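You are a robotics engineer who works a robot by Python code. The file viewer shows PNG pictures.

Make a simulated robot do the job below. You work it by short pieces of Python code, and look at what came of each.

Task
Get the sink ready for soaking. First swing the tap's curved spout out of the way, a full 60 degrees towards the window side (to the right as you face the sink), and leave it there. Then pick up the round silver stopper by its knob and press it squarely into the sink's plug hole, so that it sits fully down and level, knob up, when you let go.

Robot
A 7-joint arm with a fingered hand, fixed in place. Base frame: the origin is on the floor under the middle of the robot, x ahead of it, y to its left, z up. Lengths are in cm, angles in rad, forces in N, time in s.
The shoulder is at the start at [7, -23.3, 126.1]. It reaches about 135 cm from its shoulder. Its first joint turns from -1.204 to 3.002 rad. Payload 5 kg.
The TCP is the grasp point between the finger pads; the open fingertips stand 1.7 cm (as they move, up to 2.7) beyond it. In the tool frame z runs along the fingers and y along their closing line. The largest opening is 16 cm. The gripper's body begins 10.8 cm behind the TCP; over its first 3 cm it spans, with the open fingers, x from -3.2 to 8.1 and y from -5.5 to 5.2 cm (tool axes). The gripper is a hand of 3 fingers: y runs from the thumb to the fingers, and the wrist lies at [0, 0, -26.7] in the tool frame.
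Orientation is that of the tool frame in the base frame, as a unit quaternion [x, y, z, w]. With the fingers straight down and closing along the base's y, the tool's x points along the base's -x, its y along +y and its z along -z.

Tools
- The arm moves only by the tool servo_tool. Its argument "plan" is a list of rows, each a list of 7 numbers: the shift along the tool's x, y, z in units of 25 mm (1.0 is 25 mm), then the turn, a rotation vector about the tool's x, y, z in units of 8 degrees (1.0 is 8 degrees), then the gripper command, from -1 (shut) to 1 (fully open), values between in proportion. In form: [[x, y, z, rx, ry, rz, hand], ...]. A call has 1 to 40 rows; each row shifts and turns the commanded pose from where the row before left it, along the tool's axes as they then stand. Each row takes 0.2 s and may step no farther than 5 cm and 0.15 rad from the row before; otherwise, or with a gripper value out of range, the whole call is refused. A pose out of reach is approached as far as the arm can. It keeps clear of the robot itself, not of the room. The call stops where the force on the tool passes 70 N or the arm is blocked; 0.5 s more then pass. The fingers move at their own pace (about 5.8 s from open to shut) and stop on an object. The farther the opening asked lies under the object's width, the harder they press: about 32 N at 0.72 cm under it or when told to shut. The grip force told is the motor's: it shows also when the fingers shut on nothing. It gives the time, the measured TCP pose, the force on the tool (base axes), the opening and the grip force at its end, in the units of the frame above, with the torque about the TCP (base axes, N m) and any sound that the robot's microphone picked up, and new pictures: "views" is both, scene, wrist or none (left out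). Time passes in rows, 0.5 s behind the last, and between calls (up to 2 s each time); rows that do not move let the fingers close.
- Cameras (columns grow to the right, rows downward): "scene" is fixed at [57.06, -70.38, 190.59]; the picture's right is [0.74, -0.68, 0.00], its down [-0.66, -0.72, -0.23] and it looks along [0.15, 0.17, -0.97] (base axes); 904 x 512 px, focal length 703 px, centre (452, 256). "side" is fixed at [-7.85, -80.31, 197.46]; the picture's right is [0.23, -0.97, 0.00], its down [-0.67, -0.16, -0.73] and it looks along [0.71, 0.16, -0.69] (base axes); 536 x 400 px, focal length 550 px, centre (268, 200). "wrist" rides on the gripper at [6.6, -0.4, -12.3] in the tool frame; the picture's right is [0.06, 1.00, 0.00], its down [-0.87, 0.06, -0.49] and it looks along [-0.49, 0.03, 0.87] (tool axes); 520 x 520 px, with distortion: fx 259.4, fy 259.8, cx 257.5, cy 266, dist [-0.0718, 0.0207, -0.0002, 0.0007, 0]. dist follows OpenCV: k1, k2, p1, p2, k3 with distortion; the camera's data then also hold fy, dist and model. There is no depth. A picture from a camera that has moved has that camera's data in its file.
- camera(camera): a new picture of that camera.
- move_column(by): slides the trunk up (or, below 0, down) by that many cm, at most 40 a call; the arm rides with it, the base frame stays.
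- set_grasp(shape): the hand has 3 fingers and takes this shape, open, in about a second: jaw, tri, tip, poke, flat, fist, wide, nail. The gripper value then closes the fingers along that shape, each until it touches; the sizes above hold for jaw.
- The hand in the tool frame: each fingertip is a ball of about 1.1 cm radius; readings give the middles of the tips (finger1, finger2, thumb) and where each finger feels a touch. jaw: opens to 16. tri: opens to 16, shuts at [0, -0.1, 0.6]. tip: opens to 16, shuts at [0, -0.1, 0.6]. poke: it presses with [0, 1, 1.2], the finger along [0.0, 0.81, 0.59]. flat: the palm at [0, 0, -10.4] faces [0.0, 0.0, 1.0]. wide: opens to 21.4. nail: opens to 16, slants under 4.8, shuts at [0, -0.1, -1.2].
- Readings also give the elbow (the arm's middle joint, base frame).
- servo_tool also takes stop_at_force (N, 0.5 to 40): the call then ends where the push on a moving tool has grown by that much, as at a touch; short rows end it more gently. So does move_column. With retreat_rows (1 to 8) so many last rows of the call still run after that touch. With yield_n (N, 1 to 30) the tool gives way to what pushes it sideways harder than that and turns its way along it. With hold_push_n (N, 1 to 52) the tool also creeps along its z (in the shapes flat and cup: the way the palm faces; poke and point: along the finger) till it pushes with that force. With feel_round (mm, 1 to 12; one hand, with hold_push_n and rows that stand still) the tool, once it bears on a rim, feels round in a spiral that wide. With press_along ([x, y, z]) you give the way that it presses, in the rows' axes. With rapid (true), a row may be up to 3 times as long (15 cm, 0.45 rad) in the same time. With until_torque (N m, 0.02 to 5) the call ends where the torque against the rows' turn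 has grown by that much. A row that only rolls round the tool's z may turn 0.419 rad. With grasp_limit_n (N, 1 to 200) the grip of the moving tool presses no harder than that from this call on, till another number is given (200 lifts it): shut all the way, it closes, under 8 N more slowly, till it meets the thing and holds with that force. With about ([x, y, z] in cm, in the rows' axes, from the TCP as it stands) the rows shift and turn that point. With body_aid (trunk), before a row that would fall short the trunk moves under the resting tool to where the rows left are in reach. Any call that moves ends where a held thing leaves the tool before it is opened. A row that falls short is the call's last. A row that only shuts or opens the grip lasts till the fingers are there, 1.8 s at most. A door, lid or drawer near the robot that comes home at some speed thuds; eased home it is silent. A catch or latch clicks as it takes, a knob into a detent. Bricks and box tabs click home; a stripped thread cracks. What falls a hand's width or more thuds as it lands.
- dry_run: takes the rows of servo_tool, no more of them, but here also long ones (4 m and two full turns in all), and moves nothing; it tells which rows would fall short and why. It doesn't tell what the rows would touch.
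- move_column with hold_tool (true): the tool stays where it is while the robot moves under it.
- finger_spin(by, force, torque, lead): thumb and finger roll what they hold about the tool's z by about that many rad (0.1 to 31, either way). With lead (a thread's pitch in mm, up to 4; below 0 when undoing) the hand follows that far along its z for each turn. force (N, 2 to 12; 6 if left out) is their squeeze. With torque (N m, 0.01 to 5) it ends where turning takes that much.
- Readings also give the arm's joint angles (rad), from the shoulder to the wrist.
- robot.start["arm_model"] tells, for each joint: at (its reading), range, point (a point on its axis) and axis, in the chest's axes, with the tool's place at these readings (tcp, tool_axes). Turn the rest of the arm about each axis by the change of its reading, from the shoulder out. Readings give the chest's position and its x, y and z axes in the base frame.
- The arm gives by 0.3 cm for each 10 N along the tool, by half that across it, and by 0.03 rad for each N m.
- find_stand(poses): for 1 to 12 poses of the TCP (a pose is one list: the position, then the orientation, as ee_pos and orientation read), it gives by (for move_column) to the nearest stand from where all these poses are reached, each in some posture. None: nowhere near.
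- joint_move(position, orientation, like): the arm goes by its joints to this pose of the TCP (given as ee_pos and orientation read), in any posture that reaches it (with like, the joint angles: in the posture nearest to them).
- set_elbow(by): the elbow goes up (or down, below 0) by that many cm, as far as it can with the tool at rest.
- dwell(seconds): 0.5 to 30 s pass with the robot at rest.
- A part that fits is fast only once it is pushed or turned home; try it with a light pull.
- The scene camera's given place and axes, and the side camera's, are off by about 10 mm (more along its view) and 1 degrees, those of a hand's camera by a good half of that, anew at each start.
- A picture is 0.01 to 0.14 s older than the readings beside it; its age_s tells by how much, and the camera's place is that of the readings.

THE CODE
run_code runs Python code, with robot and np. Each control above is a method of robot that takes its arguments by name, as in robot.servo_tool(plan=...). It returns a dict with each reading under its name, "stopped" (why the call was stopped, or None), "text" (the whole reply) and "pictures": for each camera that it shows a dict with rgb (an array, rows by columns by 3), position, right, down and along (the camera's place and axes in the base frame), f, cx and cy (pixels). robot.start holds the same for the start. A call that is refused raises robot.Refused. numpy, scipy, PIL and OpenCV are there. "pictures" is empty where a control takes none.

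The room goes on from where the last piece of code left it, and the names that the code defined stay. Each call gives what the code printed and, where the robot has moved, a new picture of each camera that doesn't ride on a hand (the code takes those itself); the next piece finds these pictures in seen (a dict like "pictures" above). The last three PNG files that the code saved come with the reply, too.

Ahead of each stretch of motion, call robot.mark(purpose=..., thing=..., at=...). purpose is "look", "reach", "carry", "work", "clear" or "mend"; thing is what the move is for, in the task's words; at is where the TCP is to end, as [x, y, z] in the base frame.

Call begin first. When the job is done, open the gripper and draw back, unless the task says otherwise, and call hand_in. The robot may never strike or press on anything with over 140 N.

Request:
begin()

```text
The code runs in /workdir/runs/start0.
t: 0.0
ee_pos: [43.33, -54.34, 136.99]
orientation: [-0.001, 1.0, 0.001, 0.0]
force: [0.2, 1.0, -0.6]
wrist_torque: [0.03, 0.02, 0.0]
finger_gap: 15.98
gripper_force: 0.1
shape: jaw
fingertips: [[1.49, 9.01, 0.71], [-1.56, 9.01, 0.73], [-0.06, -9.18, 0.45]]
joint angles: [0.272, 2.519, 0.007, 2.042, -1.374, 0.96, 0.436]
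elbow: [-1.79, -56.07, 171.28]
trunk travel left (down, up): [-65.1, 28.9]
chest position: [0.19, -0.57, 126.01]
chest axes: [[1.0, 0.0002, -0.0013], [-0.0002, 1.0, 0.0049], [0.0013, -0.0049, 1.0]]
at 0 s; pictures: scene, side
```

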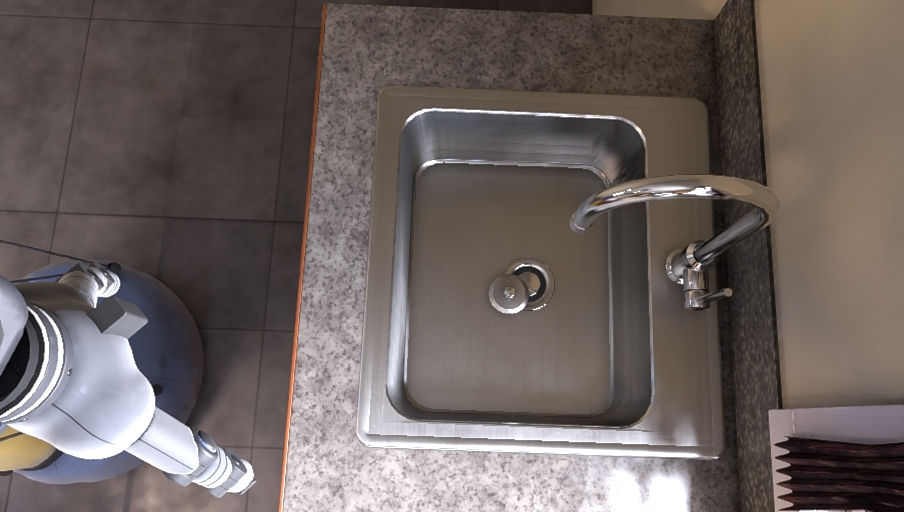

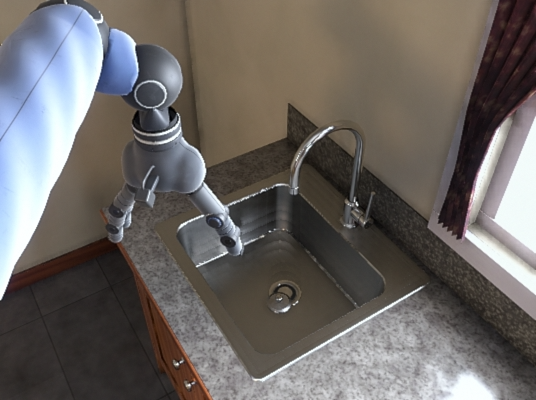

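```python
import cv2, json
from PIL import Image
print(robot.start.keys())
for k,v in robot.start.items():
    if k not in('pictures',): print(k, v)
P=robot.start['pictures']
for k,v in P.items(): print(k,{a:b for a,b in v.items() if a!='rgb'})
def crop(rgb,x0,y0,x1,y1,s,name,grid=True):
    im=cv2.resize(np.ascontiguousarray(rgb[y0:y1,x0:x1]),None,fx=s,fy=s,interpolation=cv2.INTER_CUBIC)
    if grid:
        st=10 if s>=6 else 20
        for x in range((x0//st+1)*st,x1,st):
            X=int((x-x0+.5)*s); cv2.line(im,(X,0),(X,8),(255,255,0),1); cv2.putText(im,str(x),(X-12,20),0,.35,(255,255,0),1)
        for y in range((y0//st+1)*st,y1,st):
            Y=int((y-y0+.5)*s); cv2.line(im,(0,Y),(8,Y),(255,255,0),1); cv2.putText(im,str(y),(10,Y+4),0,.35,(255,255,0),1)
    Image.fromarray(im).save(name)
    return im
crop(P['scene']['rgb'],470,240,580,330,9,'a.png')
crop(P['side']['rgb'],250,265,320,325,13,'b.png')
w=robot.camera(camera='wrist')
print(w['text']); W0=w['pictures']['wrist']; print({a:b for a,b in W0.items() if a!='rgb'})
Image.fromarray(W0['rgb']).resize((1040,1040),Image.BICUBIC).save('c.png')
```

```text
dict_keys(['stopped', 'text', 't', 'ee_pos', 'orientation', 'force', 'wrist_torque', 'finger_gap', 'gripper_force', 'shape', 'fingertips', 'joint angles', 'elbow', 'trunk travel left (down, up)', 'chest position', 'chest axes', 'pictures', 'arm_model'])
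stopped None
text t: 0.0
ee_pos: [43.33, -54.34, 136.99]
orientation: [-0.001, 1.0, 0.001, 0.0]
force: [0.2, 1.0, -0.6]
wrist_torque: [0.03, 0.02, 0.0]
finger_gap: 15.98
gripper_force: 0.1
shape: jaw
fingertips: [[1.49, 9.01, 0.71], [-1.56, 9.01, 0.73], [-0.06, -9.18, 0.45]]
joint angles: [0.272, 2.519, 0.007, 2.042, -1.374, 0.96, 0.436]
elbow: [-1.79, -56.07, 171.28]
trunk travel left (down, up): [-65.1, 28.9]
chest position: [0.19, -0.57, 126.01]
chest axes: [[1.0, 0.0002, -0.0013], [-0.0002, 1.0, 0.0049], [0.0013, -0.0049, 1.0]]
t 0.0
ee_pos [43.33, -54.34, 136.99]
orientation [-0.001, 1.0, 0.001, 0.0]
force [0.2, 1.0, -0.6]
wrist_torque [0.03, 0.02, 0.0]
finger_gap 15.98
gripper_force 0.1
shape jaw
fingertips [[1.49, 9.01, 0.71], [-1.56, 9.01, 0.73], [-0.06, -9.18, 0.45]]
joint angles [0.272, 2.519, 0.007, 2.042, -1.374, 0.96, 0.436]
elbow [-1.79, -56.07, 171.28]
trunk travel left (down, up) [-65.1, 28.9]
chest position [0.19, -0.57, 126.01]
chest axes [[1.0, 0.0002, -0.0013], [-0.0002, 1.0, 0.0049], [0.0013, -0.0049, 1.0]]
arm_model {'at': [0.27245, 2.51921, 0.00663, 2.04273, -1.37392, 0.95923, 0.43668], 'range': [[-1.15192, 2.96706], [-0.40143, 2.56563], [-2.56563, 2.56563], [0.03491, 2.51327], [-1.46608, 1.46608], [-2.00713, 2.00713], [-3.00197, 3.00197]], 'point': [[6.83, -13.91, 0.13], [6.83, -22.71, 0.17], [3.13, -32.47, 13.4], [-1.87, -55.21, 45.29], [39.61, -45.73, 43.61], [42.88, -52.76, 38.27], [42.89, -52.81, 32.77]], 'axis': [[0.0, -1.0, 0.0049], [-0.9628, -0.0013, -0.2703], [-0.2196, -0.5792, 0.785], [-0.1639, 0.8151, 0.5556], [0.2416, -0.5129, 0.8238], [0.9059, 0.4234, -0.002], [0.0019, -0.0088, -1.0]], 'slides': [False, False, False, False, False, False, False], 'tcp': [42.93, -53.0, 11.6], 'tool_axes': [[-1.0, -0.0006, -0.0019], [-0.0005, 1.0, -0.0088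], [0.0019, -0.0088, -1.0]]}
scene {'position': array([ 57.06, -70.38, 190.59]), 'right': array([ 0.7351, -0.6779,  0.    ]), 'down': array([-0.6605, -0.7162, -0.2253]), 'along': array([ 0.1527,  0.1656, -0.9743]), 'f': 703.4, 'cx': 452.0, 'cy': 256.0, 'age_s': 0.091}
wrist {'position': array([ 36.79, -54.76, 149.34]), 'right': array([-0.0625,  0.998 ,  0.0012]), 'down': array([0.8706, 0.0539, 0.4891]), 'along': array([ 0.4881,  0.0317, -0.8723]), 'f': 259.4, 'cx': 257.5, 'cy': 266.0, 'fy': 259.8, 'dist': array([-0.0718,  0.0207, -0.0002,  0.0007,  0.    ]), 'model': 'radial', 'age_s': 0.034}
side {'position': array([ -7.85, -80.31, 197.46]), 'right': array([ 0.226 , -0.9741,  0.    ]), 'down': array([-0.6696, -0.1554, -0.7263]), 'along': array([ 0.7075,  0.1641, -0.6874]), 'f': 549.5, 'cx': 268.0, 'cy': 200.0, 'age_s': 0.107}
taken
{'position': array([ 36.79, -54.76, 149.34]), 'right': array([-0.0625,  0.998 ,  0.0012]), 'down': array([0.8706, 0.0539, 0.4891]), 'along': array([ 0.4881,  0.0317, -0.8723]), 'f': 259.4, 'cx': 257.5, 'cy': 266.0, 'fy': 259.8, 'dist': array([-0.0718,  0.0207, -0.0002,  0.0007,  0.    ]), 'model': 'radial', 'age_s': 0.034}
at 0 s; pictures: a.png, b.png, c.png
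```

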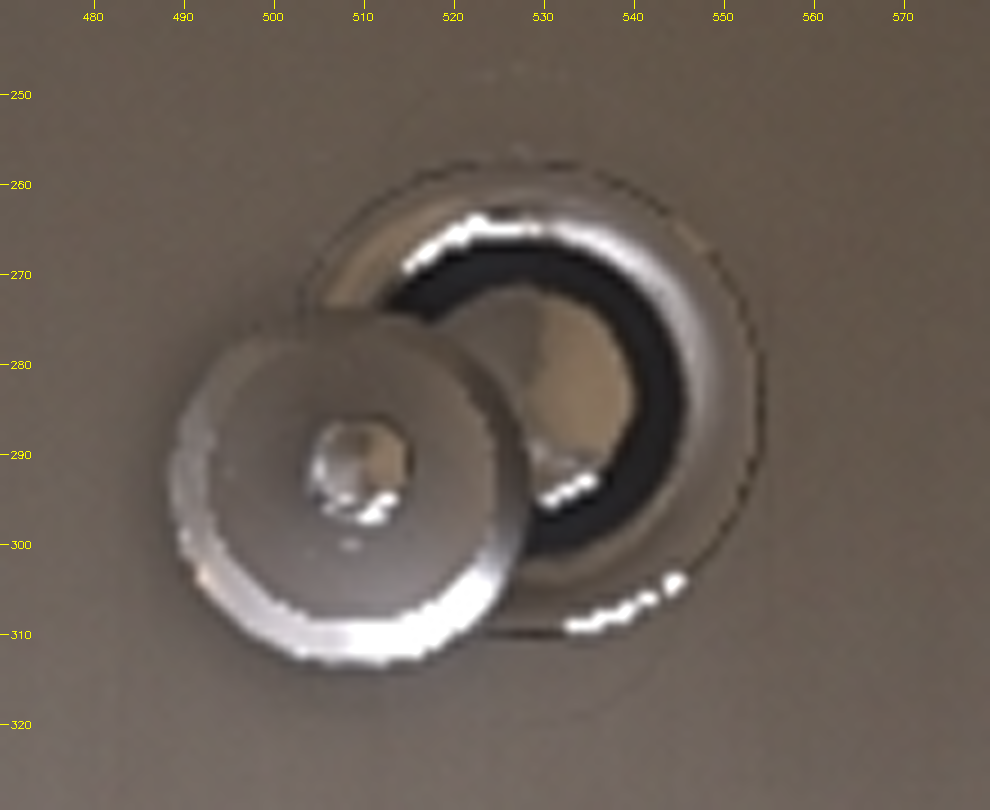

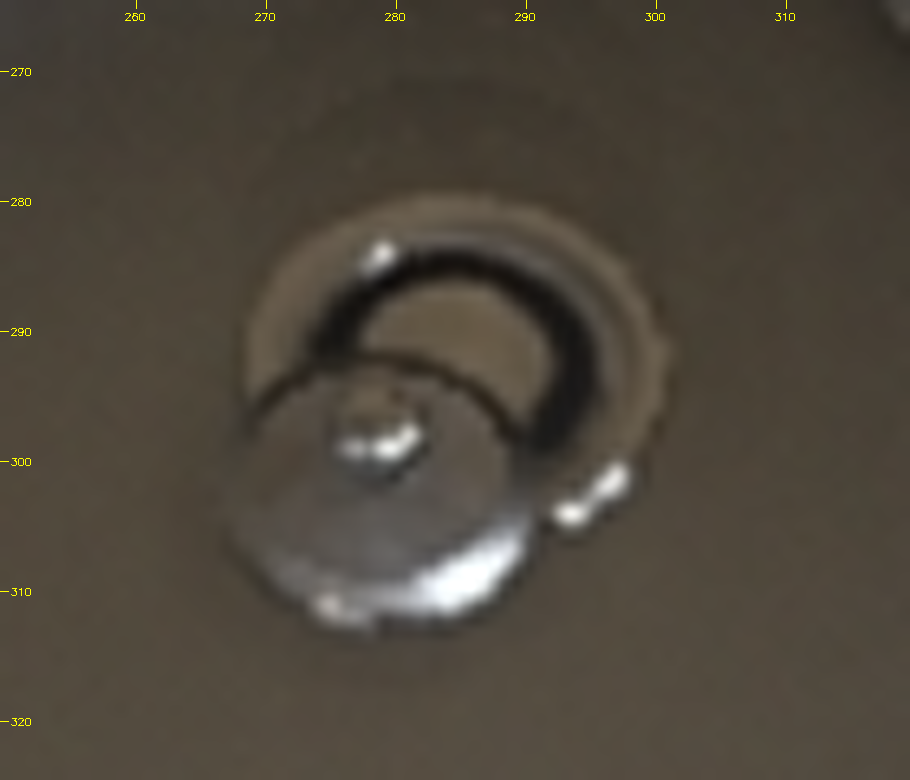

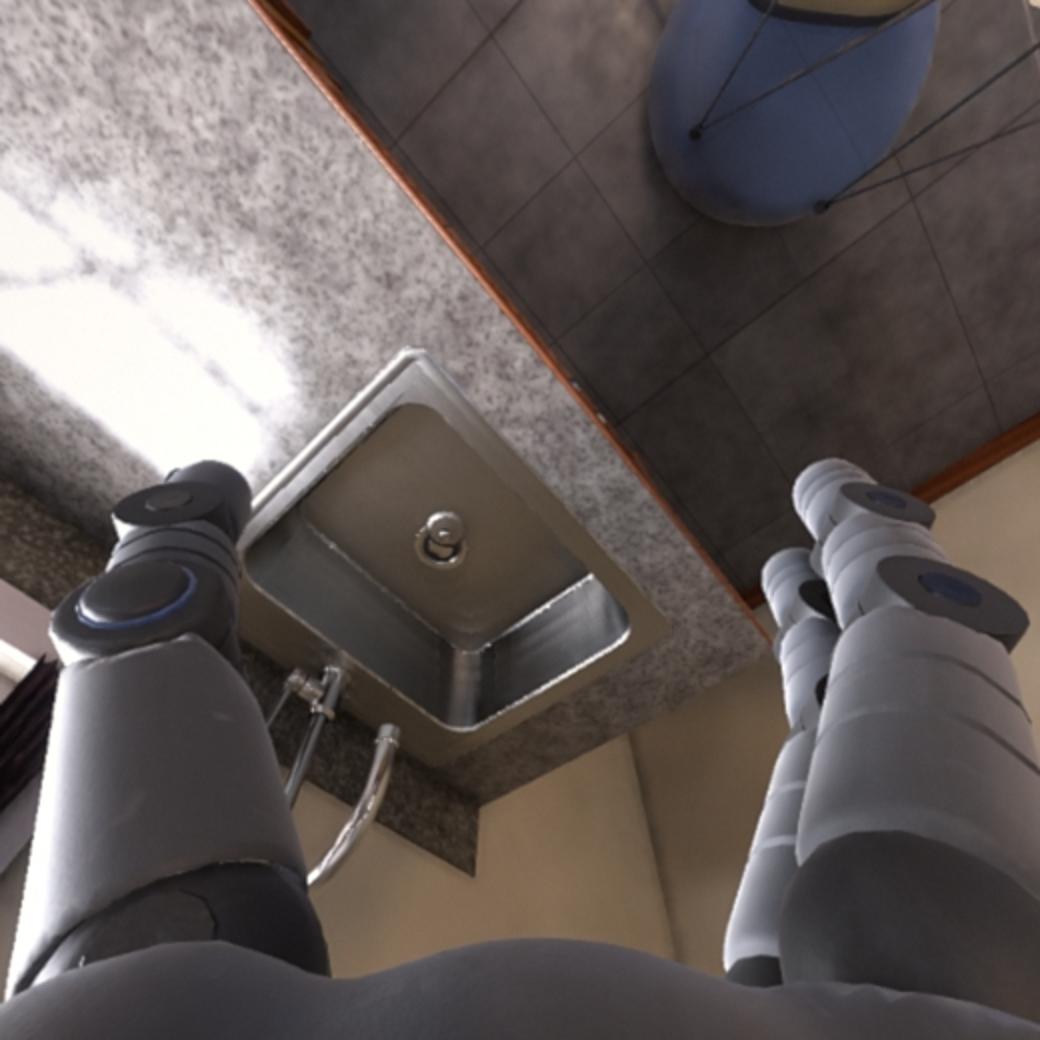

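```python
S0=P['scene'];D0=P['side']
crop(S0['rgb'],555,160,795,325,5,'a.png')
crop(D0['rgb'],275,110,390,240,8,'b.png')
crop(W0['rgb'],120,315,225,455,8,'c.png');
```

```text
at 0 s; pictures: a.png, b.png, c.png
```

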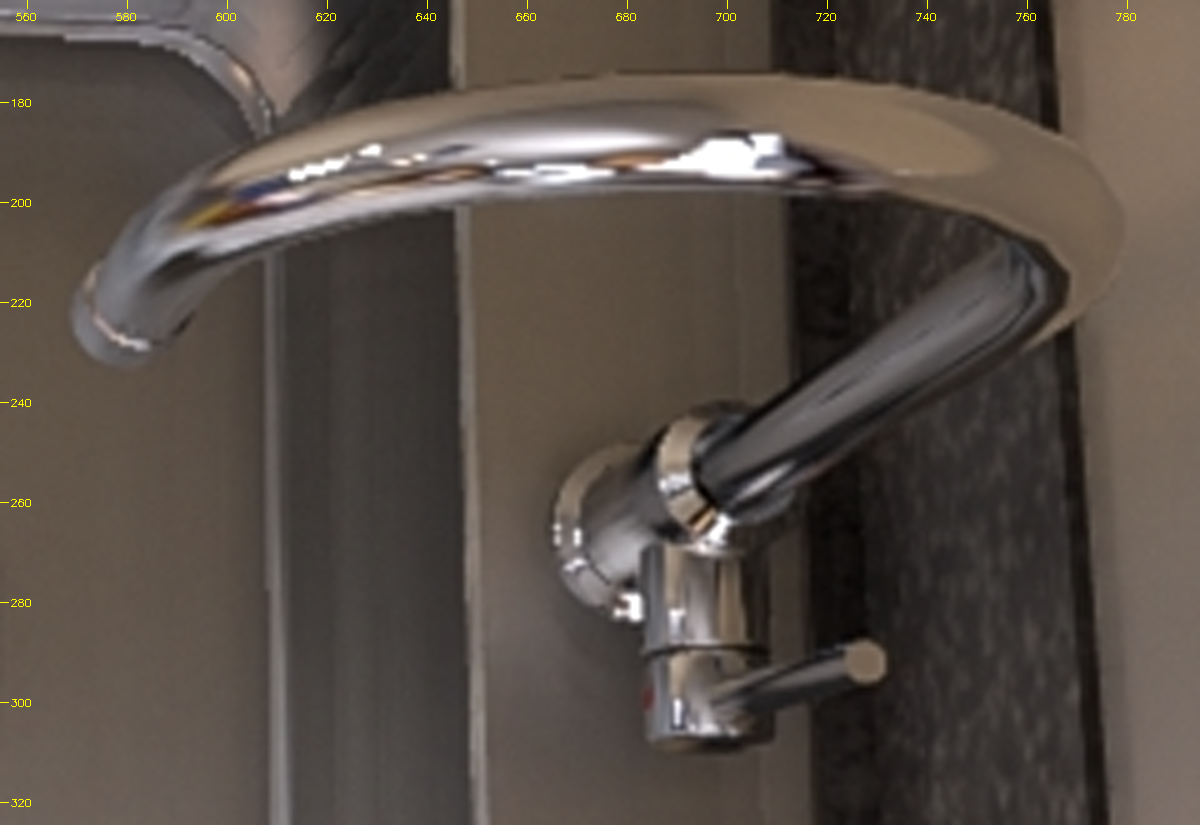

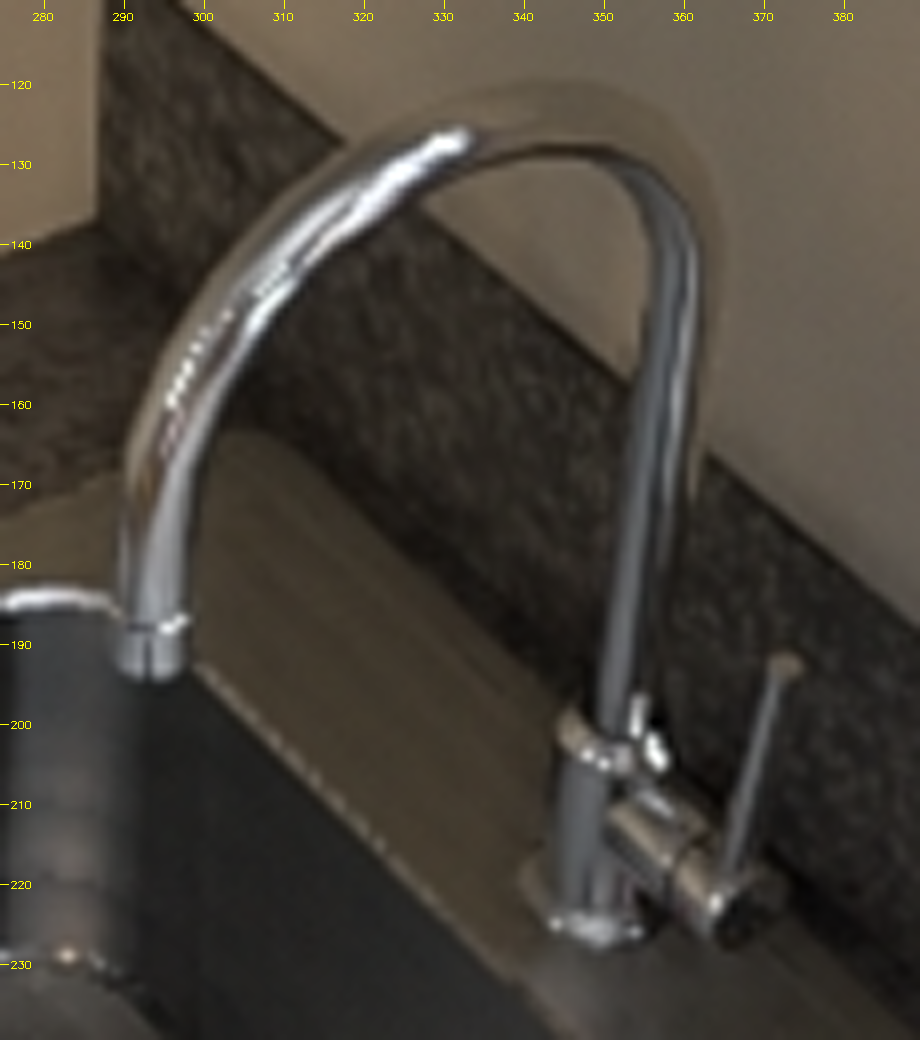

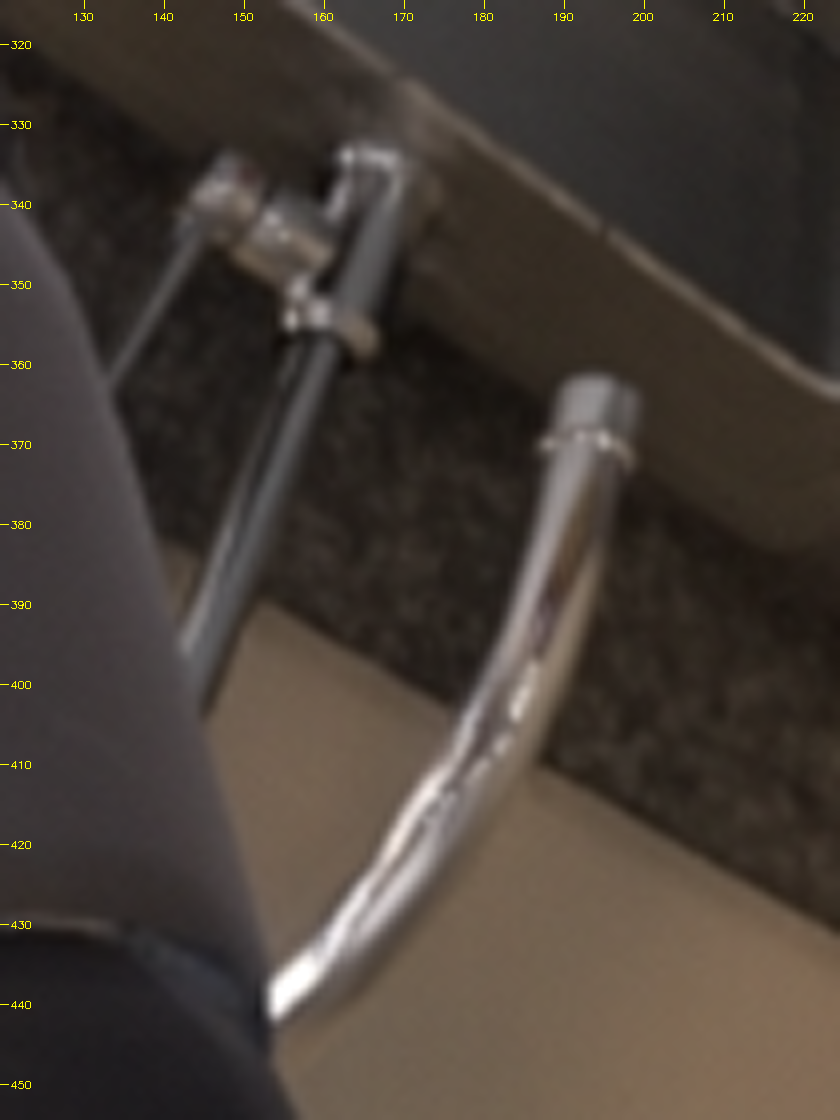

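```python
from scipy.spatial.transform import Rotation as Rot
from scipy.optimize import least_squares
np.set_printoptions(precision=3,suppress=True,linewidth=160)
def cR(c):
    M=np.array([c['right'],c['down'],c['along']],float); U,_,V=np.linalg.svd(M); return U@V
def proj(c,X):
    X=np.atleast_2d(X); q=(X-c['position'])@cR(c).T
    x=q[:,0]/q[:,2];y=q[:,1]/q[:,2]
    if 'dist' in c:
        k1,k2,p1,p2,k3=c['dist'];r2=x*x+y*y;g=1+k1*r2+k2*r2**2+k3*r2**3
        x,y=x*g+2*p1*x*y+p2*(r2+2*x*x),y*g+p1*(r2+2*y*y)+2*p2*x*y
    return np.c_[c['f']*x+c['cx']-.5,c.get('fy',c['f'])*y+c['cy']-.5]
def ray(c,uv):
    K=np.array([[c['f'],0,c['cx']-.5],[0,c.get('fy',c['f']),c['cy']-.5],[0,0,1]])
    p=cv2.undistortPoints(np.array([[uv]],float),K,np.array(c.get('dist',np.zeros(5)),float))[0,0]
    d=cR(c).T@np.array([p[0],p[1],1]); return d/np.linalg.norm(d)
def tri(obs):
    A=np.zeros((3,3));b=np.zeros(3)
    for c,uv in obs:
        d=ray(c,uv);M=np.eye(3)-np.outer(d,d);A+=M;b+=M@c['position']
    X=np.linalg.solve(A,b); return X,[ (proj(c,X)[0]-uv).round(1) for c,uv in obs]
def onz(c,uv,z):
    d=ray(c,uv);return c['position']+d*(z-c['position'][2])/d[2]
pts={'knob':[(509.8,291.5),(278.5,296.8),None],
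'hole':[(528.5,283.7),(284.7,292.7),None],
'nozring':[(582.5,220),(294,185.5),(193,371)],
'collar':[(700.5,253.5),(351.3,200.5),(160.8,356)],
'base':[(683,266),(348.5,220.5),(167.5,337.5)],
'lever':[(728,292),(373,192.5),None]}
for k,v in pts.items():
    print(k,*tri([(c,uv) for c,uv in zip((S0,D0,W0),v) if uv is not None]))
crop(W0['rgb'],110,160,350,400,4,'a.png')
crop(D0['rgb'],140,90,440,390,4,'b.png')
crop(S0['rgb'],300,0,800,480,2,'c.png');
```

```text
knob [ 77.239 -62.875  80.384] [array([3.1, 2.6]), array([-2.4, -0.3])]
hole [ 80.864 -63.823  77.723] [array([3.1, 2.5]), array([-2.4, -0.2])]
nozring [ 82.67  -64.956 114.375] [array([3.8, 3.2]), array([-2.1,  2.2]), array([0.5, 2.8])]
collar [ 95.608 -77.738 100.2  ] [array([3.8, 3.3]), array([-2.1,  2.8]), array([0.4, 2.8])]
base [ 95.314 -77.792  93.321] [array([3.1, 3.3]), array([-1.9,  2.4]), array([0.5, 2.5])]
lever [ 90.885 -82.421 109.084] [array([4.8, 3.1]), array([-2.7,  0.3])]
at 0 s; pictures: a.png, b.png, c.png
```

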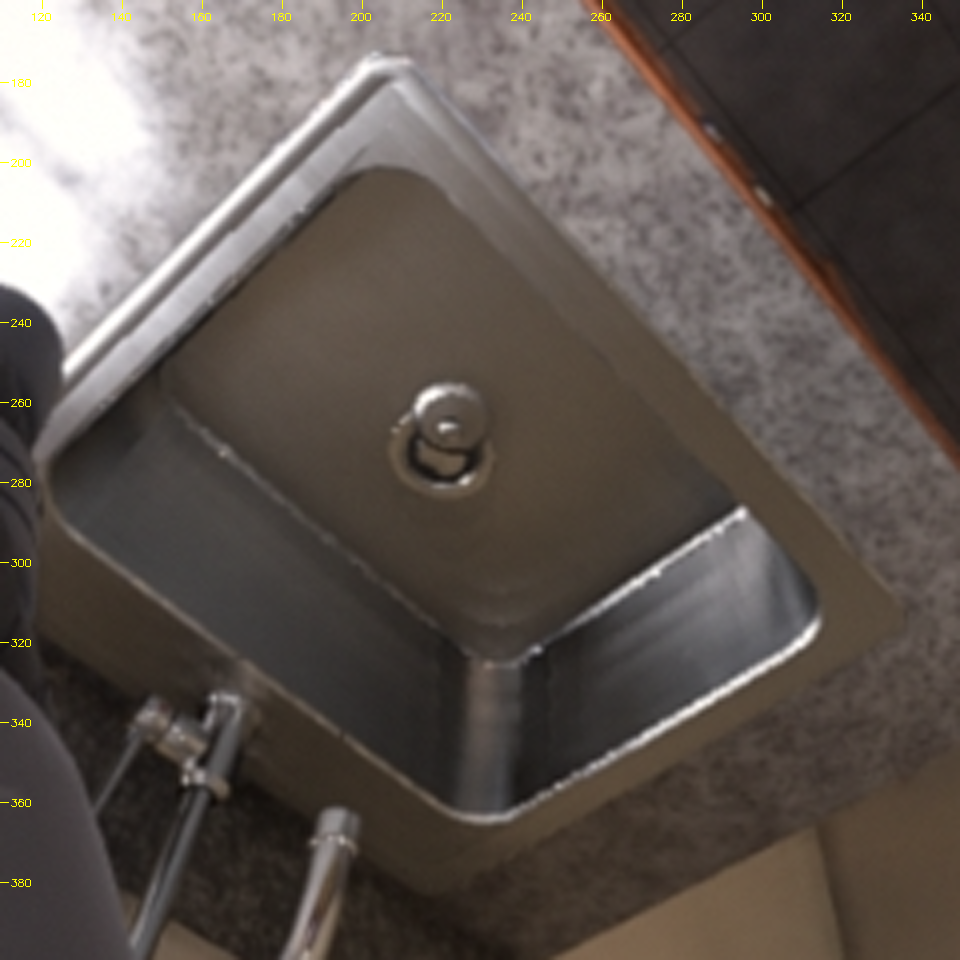

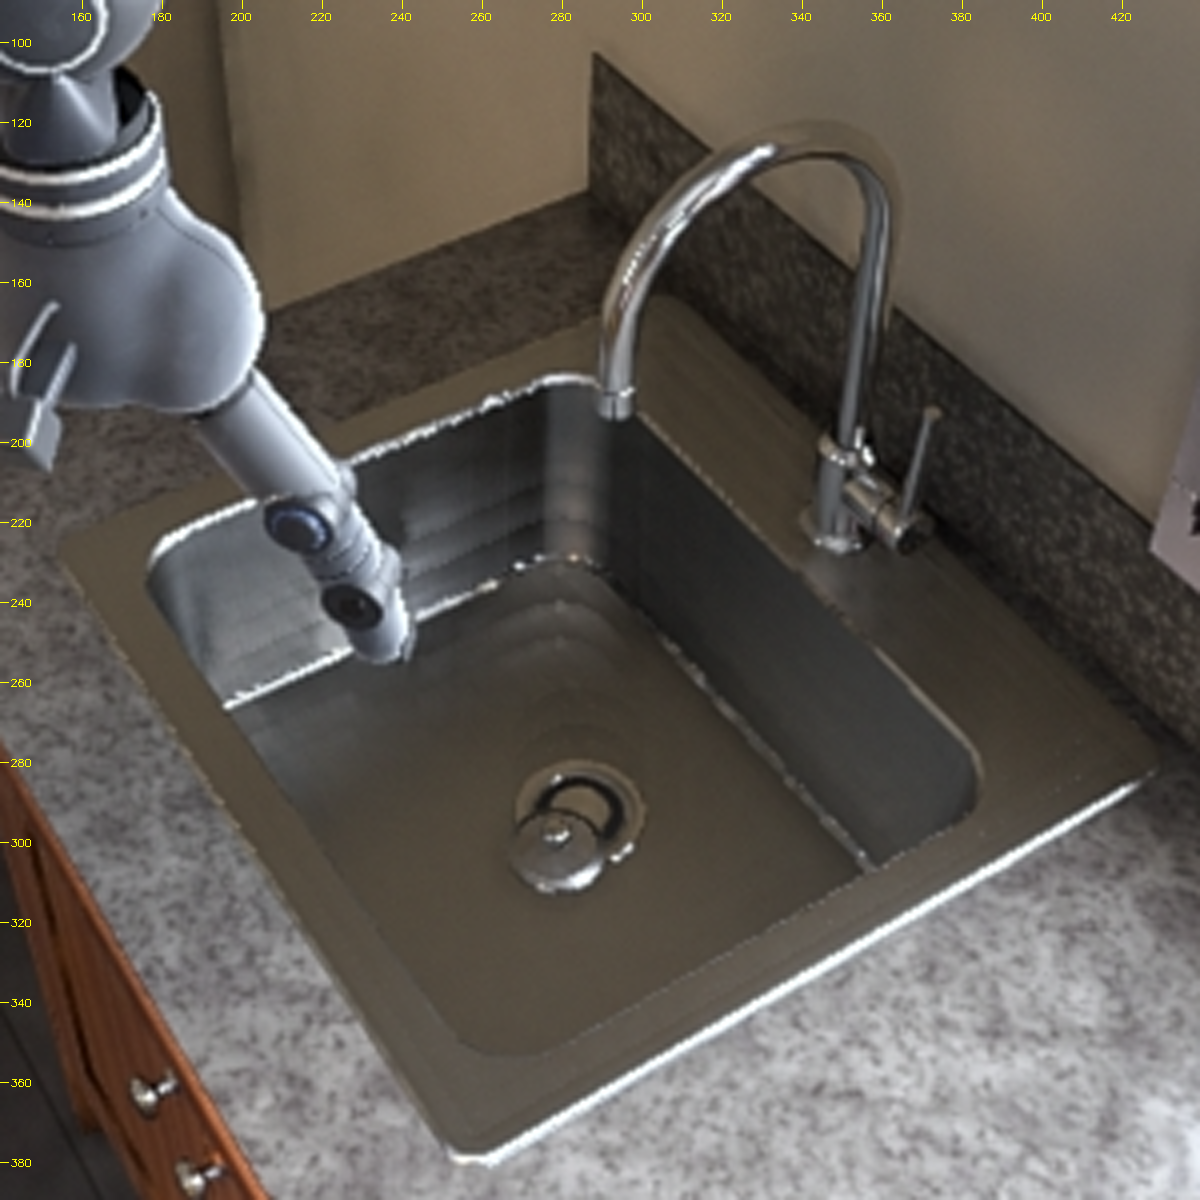

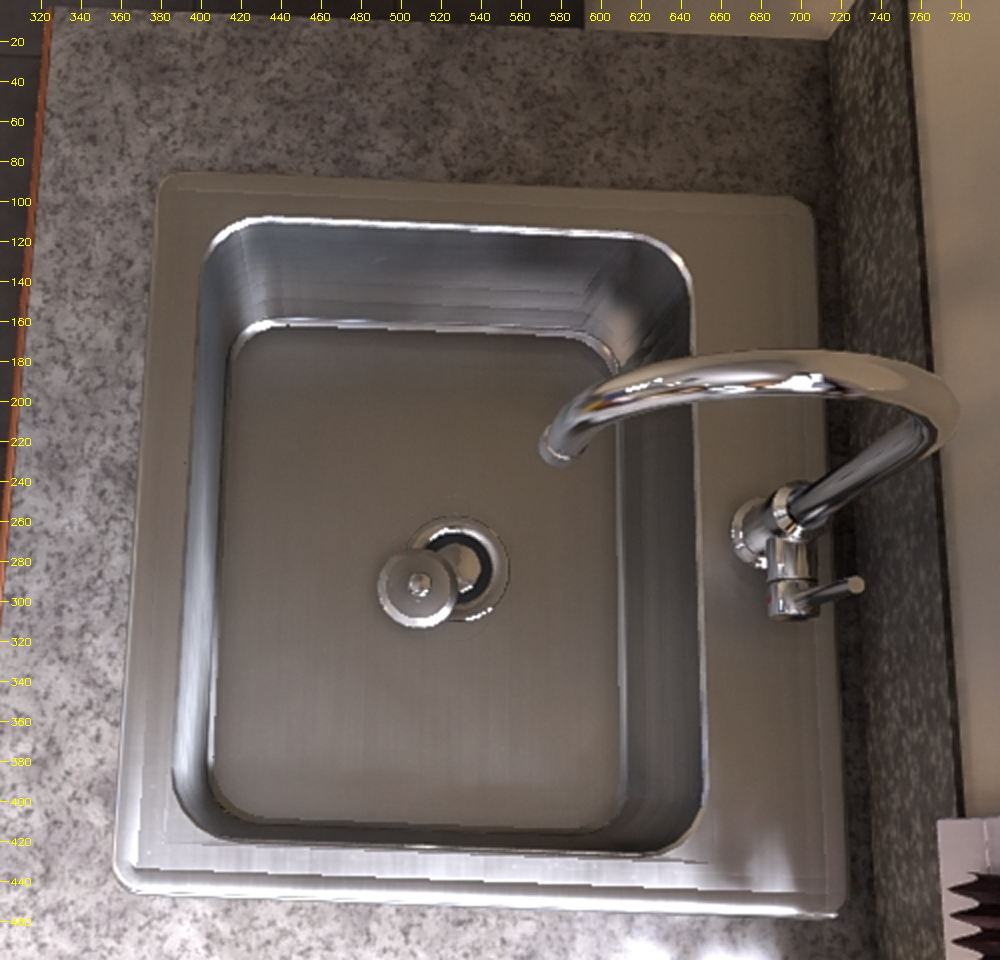

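```python
def ortho(c,z,x0=30,x1=130,y0=-130,y1=-10,res=.15):
    xs=np.arange(x0,x1,res);ys=np.arange(y1,y0,-res)
    X,Y=np.meshgrid(xs,ys);Pp=np.c_[X.ravel(),Y.ravel(),np.full(X.size,z)]
    uv=proj(c,Pp).astype(np.float32)
    q=(Pp-c['position'])@cR(c).T; uv[(q[:,2]<.45*np.linalg.norm(q,axis=1))]=-10
    uv=uv.reshape(X.shape+(2,))
    return cv2.remap(np.ascontiguousarray(c['rgb']),uv[...,0],uv[...,1],cv2.INTER_CUBIC),uv,X,Y
ims=[ortho(c,92.5)[0] for c in (S0,D0,W0)]
Image.fromarray(np.hstack(ims)).save('a.png')
def pose(r): return np.array(r['ee_pos'],float),Rot.from_quat(r['orientation']).as_matrix()
p0,R0=pose(robot.start)
tips=p0+np.array(robot.start['fingertips'])@R0.T
def drawtips(c,tips,x0,y0,x1,y1,s,name):
    im=crop(c['rgb'],x0,y0,x1,y1,s,name)
    for t in tips:
        u=proj(c,t)[0];d=(t-c['position'])@cR(c)[2]
        cv2.circle(im,(int((u[0]-x0+.5)*s),int((u[1]-y0+.5)*s)),int(1.1*c['f']/d*s),(255,0,0),1)
    Image.fromarray(im).save(name)
drawtips(S0,tips,40,240,290,512,4,'b.png');drawtips(D0,tips,90,180,260,270,6,'c.png')
```

```text
at 0 s; pictures: b.png, c.png
```

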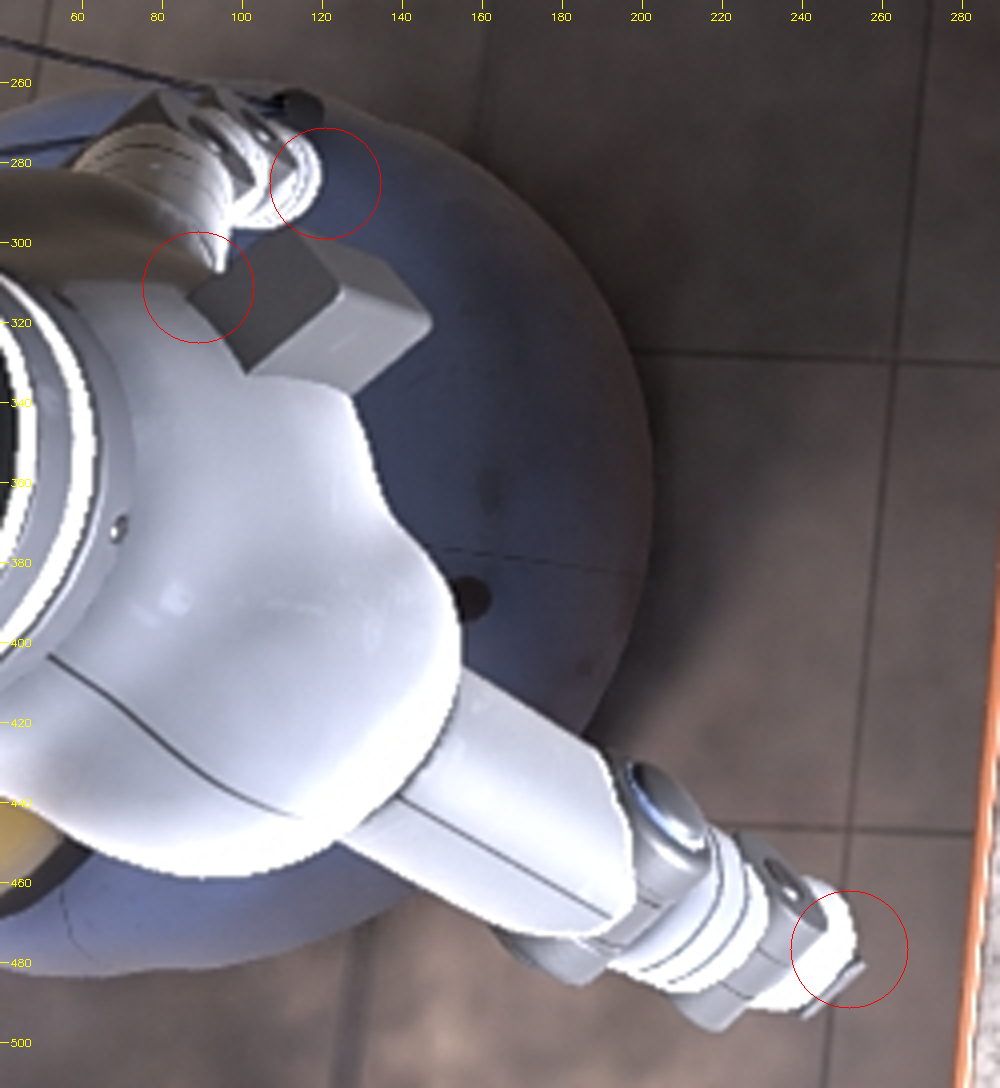

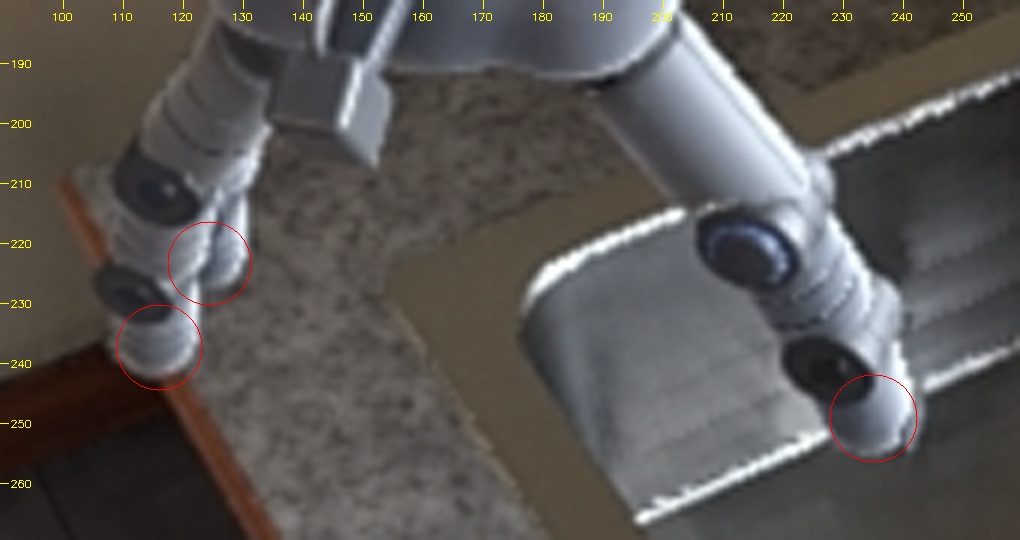

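```python
Image.fromarray(np.hstack(ims)).save('o.png')
drawtips(W0,tips,0,200,520,340,2,'w.png')
```

```text
at 0 s; pictures: w.png
```

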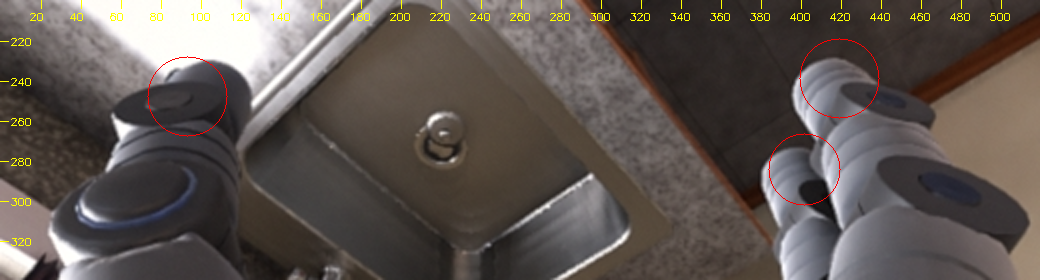

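View /workdir/runs/start0/o.png

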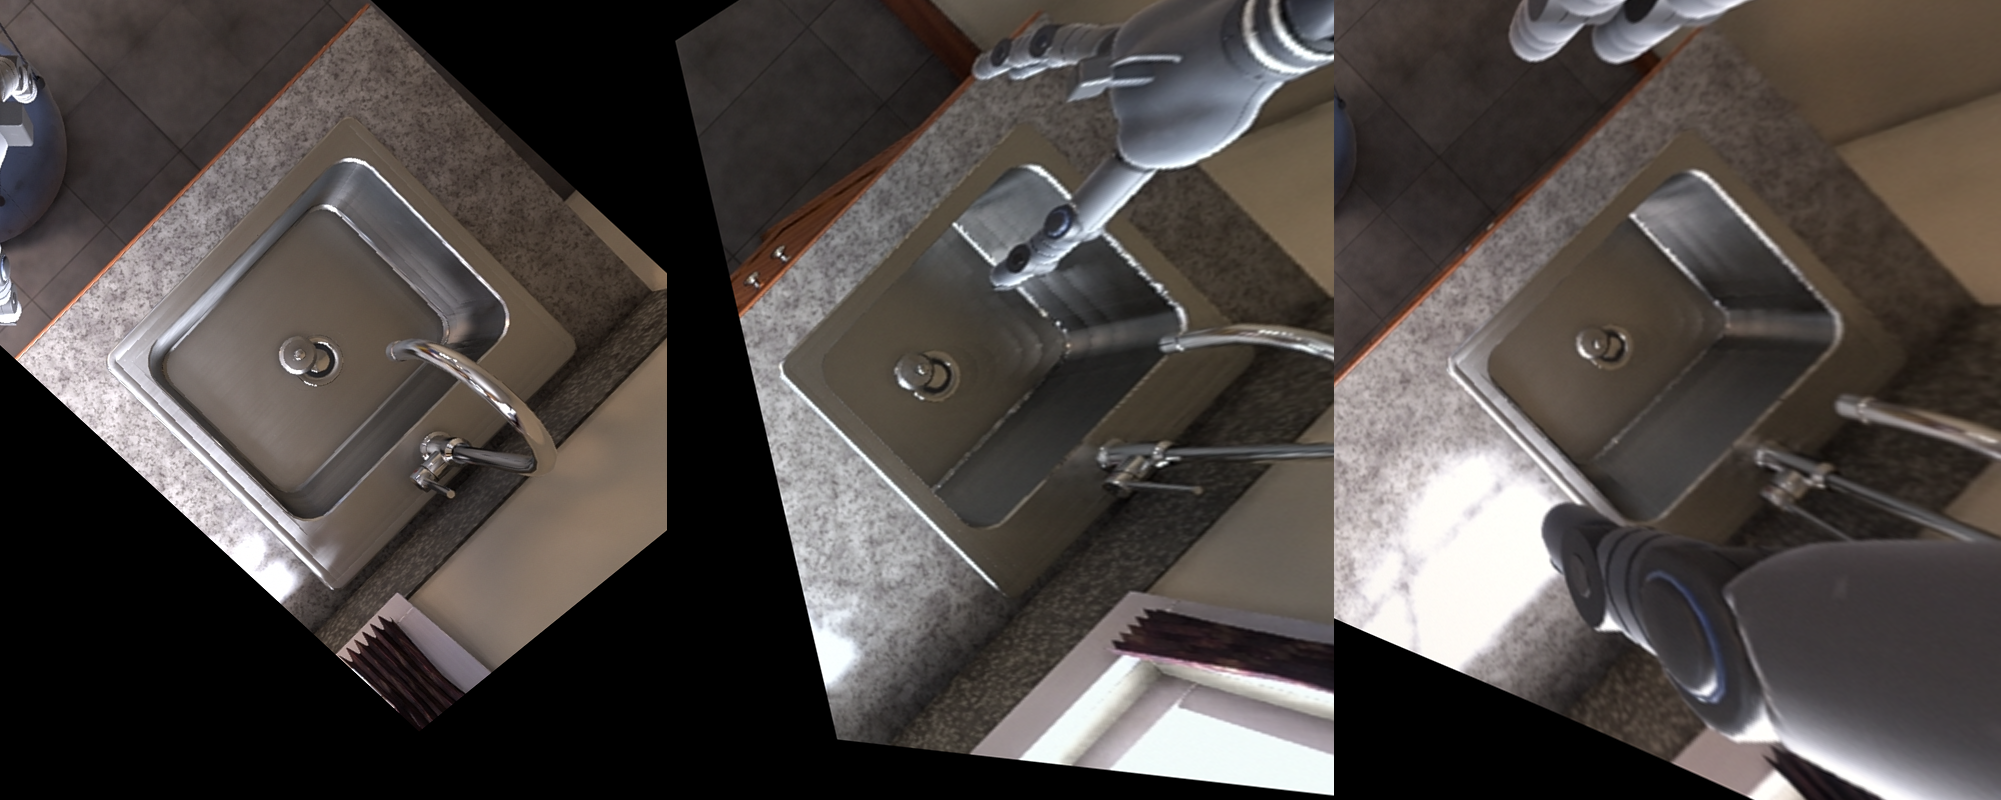

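```python
def hp(im,s1=1.3,s2=6):
    g=np.log(im.astype(np.float32).mean(2)+5);return cv2.GaussianBlur(g,(0,0),s1)-cv2.GaussianBlur(g,(0,0),s2)
eu=np.array([1,1])/2**.5;ev=np.array([-1,1])/2**.5
def oncounter(x,y,m=2.6):
    d=np.array([x-95.4,y+77.7]);u=d@eu;v=d@ev
    return (-5+m<v<53-m) and (u<37-m) and not(abs(u)<26+m and v<45+m)
E={'scene':np.zeros(6),'side':np.zeros(6),'wrist':np.zeros(6)}
def cor(c,name,e=None):
    e=E[name] if e is None else e
    R=cR(c);R2=Rot.from_rotvec(e[3:]).as_matrix()@R
    d=dict(c);d['position']=np.array(c['position'])+R.T@e[:3];d['right'],d['down'],d['along']=R2;return d
def match(ca,cb,z=92.5,h=16,sr=20,th=.62):
    A,ua,X,Y=ortho(ca,z);B,ub,_,_=ortho(cb,z);a=hp(A);b=hp(B);out=[]
    for i in range(h+sr,a.shape[0]-h-sr,16):
        for j in range(h+sr,a.shape[1]-h-sr,16):
            if not oncounter(X[i,j],Y[i,j]):continue
            pa=A[i-h:i+h+1,j-h:j+h+1]
            if pa.max(2).min()<5 or (pa.min(2)>245).mean()>.05:continue
            r=cv2.matchTemplate(b[i-h-sr:i+h+sr+1,j-h-sr:j+h+sr+1],a[i-h:i+h+1,j-h:j+h+1],cv2.TM_CCOEFF_NORMED)
            _,m,_,(x,y)=cv2.minMaxLoc(r)
            if m<th or min(x,y)<1 or max(x,y)>2*sr-1:continue
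            dx=x-sr+.5*(r[y,x-1]-r[y,x+1])/(r[y,x-1]-2*m+r[y,x+1]);dy=y-sr+.5*(r[y-1,x]-r[y+1,x])/(r[y-1,x]-2*m+r[y+1,x])
            out.append((ua[i,j].astype(float),proj(cb,[X[i,j]+dx*.15,Y[i,j]-dy*.15,z])[0]))
    return np.array(out)
def rays(c,uv):
    K=np.array([[c['f'],0,c['cx']-.5],[0,c.get('fy',c['f']),c['cy']-.5],[0,0,1]])
    p=cv2.undistortPoints(np.array(uv,float).reshape(-1,1,2),K,np.array(c.get('dist',np.zeros(5)),float))[:,0]
    d=np.c_[p,np.ones(len(p))]@cR(c);return d/np.linalg.norm(d,axis=1)[:,None]
def onzs(c,uv,z):
    d=rays(c,uv);return c['position']+d*((z-c['position'][2])/d[:,2])[:,None]
V={'S0':(S0,'scene'),'D0':(D0,'side'),'W0':(W0,'wrist')}
M=[(a,b,match(V[a][0],V[b][0])) for a,b in(('S0','D0'),('S0','W0'),('D0','W0'))]
print([len(m[2]) for m in M])
PT={'knob':{'S0':(509.8,291.5),'D0':(278.5,296.8),'W0':(221.3,267.5)},
'hole':{'S0':(528.5,283.7),'D0':(284.7,292.7),'W0':(219.7,271.6)},
'nozring':{'S0':(582.5,220),'D0':(294,185.5),'W0':(193,372)},
'collar':{'S0':(700.5,253.5),'D0':(351.3,200.5),'W0':(160.8,356.5)},
'lever':{'S0':(728,292),'D0':(373,192.5)}}
KN=[('S0',tips[2],(239.5,475),3),('S0',tips[0],(106,282.5),3),('D0',tips[0],(115,235),1.5),('D0',tips[1],(124,221),1.5),('D0',tips[2],(235,248.5),1.5)]
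def BA():
    names=list(PT);X0=[tri([(cor(*V[v]),uv) for v,uv in PT[n].items()])[0] for n in names]
    def f(x):
        e=dict(zip(('scene','side','wrist'),x[:18].reshape(3,6)));z=x[18];C={v:cor(c,n,e[n]) for v,(c,n) in V.items()}
        r=[]
        for n,k in(('scene',1),('side',1),('wrist',.55)): r.append(e[n]/(k*np.array([.6,.6,1,.011,.011,.011])))
        for a,b,m in M:
            if len(m):
                d=(proj(C[b],onzs(C[a],m[:,0],z))-m[:,1]).ravel()/.4; r.append(np.sign(d)*np.sqrt(np.log1p(d*d)))
        for n,X in zip(names,x[19:].reshape(-1,3)):
            for v,uv in PT[n].items(): r.append((proj(C[v],X)[0]-uv)/.8)
        for v,X,uv,s in KN: r.append((proj(C[v],X)[0]-uv)/s)
        return np.concatenate(r)
    s=least_squares(f,np.r_[E['scene'],E['side'],E['wrist'],92.5,np.ravel(X0)],x_scale='jac')
    sd=np.sqrt(np.diag(np.linalg.inv(s.jac.T@s.jac)))
    for i,n in enumerate(('scene','side','wrist')):E[n]=s.x[6*i:6*i+6];print(n,E[n],sd[6*i:6*i+6])
    print('z',s.x[18],sd[18],'cost',s.cost)
    for a,b,m in M:
        if len(m):print(a,b,len(m),np.median(np.abs(proj(cor(*V[b]),onzs(cor(*V[a]),m[:,0],s.x[18]))-m[:,1])))
    for i,n in enumerate(names):print(n,s.x[19+3*i:22+3*i],sd[19+3*i:22+3*i],tri([(cor(*V[v]),uv) for v,uv in PT[n].items()])[1])
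BA()
```

```text
[62, 84, 74]
scene [-0.692  0.806 -0.155  0.    -0.013  0.007] [0.28  0.234 0.402 0.003 0.004 0.004]
side [0.044 0.081 0.616 0.002 0.002 0.001] [0.268 0.184 0.608 0.002 0.003 0.003]
wrist [-0.572 -0.64  -1.958  0.006 -0.007  0.019] [0.129 0.119 0.204 0.002 0.002 0.004]
z 93.64191654827505 0.4854250873696014 cost 104.89239590040437
S0 D0 62 0.04110876762817384
S0 W0 84 0.047940989250236044
D0 W0 74 0.08260744838311496
knob [ 77.264 -63.321  79.789] [0.475 0.237 0.759] [array([-0.2,  0.4]), array([0.3, 0.1]), array([0.3, 0.3])]
hole [ 81.032 -64.236  76.687] [0.52  0.252 0.802] [array([-0.5,  0.4]), array([0.2, 0.8]), array([0.2, 0.9])]
nozring [ 82.078 -65.204 115.168] [0.41  0.225 0.381] [array([ 0. , -0.3]), array([-0.2, -0.3]), array([-0.3, -0.4])]
collar [ 95.297 -77.912 100.897] [0.577 0.327 0.531] [array([-0.2, -0.2]), array([0.1, 0.2]), array([-0.1,  0.1])]
lever [ 90.83  -82.698 108.757] [0.531 0.339 0.553] [array([0.1, 0.1]), array([-0.1,  0. ])]
at 0 s; pictures: none, as the robot has not moved
```

```python
def spout(px,py,az,Rr,zc,n=60):
    d=np.array([np.cos(az),np.sin(az),0]);o=np.array([px,py,0]);ez=np.array([0,0,1.])
    a=np.linspace(-np.pi/2,np.pi/2,n*3)
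    return np.vstack([o+np.outer(np.linspace(101,zc,n*2),ez),o+np.outer(Rr+Rr*np.sin(a),d)+np.outer(zc+Rr*np.cos(a),ez),o+2*Rr*d+np.outer(np.linspace(zc,113.5,n//2),ez)])
ED={'S0':[(600,191),(620,183),(640,178),(660,175.3),(680,174),(700,174),(720,174.8),(740,177),(760,183),(772,190),(779.5,205),(620,204.5),(640,201),(660,198.6),(680,197.5),(700,197.5),(720,198),(740,200.5),(600,213),(720,230.7),(740,218),(740,241),(720,253.5),(585,202.5)],
'D0':[(290,170),(298,150),(306,138.5),(318,128),(330,121.8),(345,119.2),(358,124),(364.5,140),(299.5,170),(304,157.5),(312,146),(326,135),(345,129),(354.8,145),(353,160),(351,180),(360,180),(289.3,180),(298.3,180)],
'W0':[(186.5,380),(181,397),(172.5,412),(163,427),(195.3,380),(192,397),(186,412),(176,427),(165,439),(149.5,380),(155,380)]}
def fitspout(ED,x0):
    def f(x):
        L=spout(*x[:5]);r=[]
        for v,e in ED.items():
            c=cor(*V[v]);d=rays(c,e);q=L-c['position']
            r+=list(np.linalg.norm(np.cross(d[:,None],q[None]),axis=2).min(1)-x[5])
        return np.array(r)
    s=least_squares(f,x0,loss='soft_l1',f_scale=.1);print(s.x,np.degrees(s.x[2]),np.abs(s.fun).mean());return s.x
sp=fitspout(ED,[95.3,-77.9,np.radians(136),9.1,118,1.05])
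def spose(az,a,off=0,sp_=None):
    s=sp if sp_ is None else sp_
    d=np.array([np.cos(az),np.sin(az),0]);ez=np.array([0,0,1.]);n=np.sin(a)*d+np.cos(a)*ez
    p=np.array([s[0],s[1],s[4]])+s[3]*d+(s[3]+off)*n
    z=-n;x=np.cos(a)*d-np.sin(a)*ez;return p,np.c_[x,np.cross(z,x),z]
def rows_from(poses,p,R):
    out=[]
    for q,Q,g in poses:
        out.append([*(R.T@(q-p)/2.5),*(Rot.from_matrix(R.T@Q).as_rotvec()/np.radians(8)),float(g)]);p,R=q,Q
    return [[float(a) for a in r] for r in out]
def line(p,R,q,Q,n,g0,g1=None,ease=True):
    rv=Rot.from_matrix(R.T@Q).as_rotvec();g1=g0 if g1 is None else g1;out=[]
    for i in range(1,n+1):
        t=i/n;s=(.5*t+.5*t*t*(3-2*t)) if ease else t
        out.append((p+(q-p)*s,R@Rot.from_rotvec(rv*s).as_matrix(),g0+(g1-g0)*t))
    return out
for ad in (30,45):
    a=np.radians(ad)
    ps=line(p0,R0,*spose(sp[2],a,9),16,-.1)+[(*spose(sp[2],a,0),-.1)]+[(*spose(sp[2]+np.radians(k*6.3),a,0),-1) for k in range(1,11)]+[(*spose(sp[2]+np.radians(63),a,7),0)]
    print(ad,ps[15][0],ps[16][0],ps[-1][0]);print(robot.dry_run(plan=rows_from(ps,p0,R0))['text'])
```

```text
[ 95.537 -78.057   2.359   9.169 118.12    1.047] 135.1502356801535 0.08090806518597035
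30 [ 82.597 -65.184 133.854] [ 85.787 -68.358 126.06 ] [ 79.143 -83.432 132.122]
every row is in reach
fingertips at the last pose, as now bent (base frame): [[75.2, -75.1, 130.9], [77.7, -74.3, 132.4], [82.0, -92.0, 131.9]]
45 [ 79.929 -62.531 130.967] [ 84.441 -67.019 124.603] [ 75.961 -84.475 129.553]
every row is in reach
fingertips at the last pose, as now bent (base frame): [[72.4, -76.0, 128.1], [74.5, -75.4, 130.3], [78.9, -93.0, 129.4]]
at 0 s; pictures: scene, side
```

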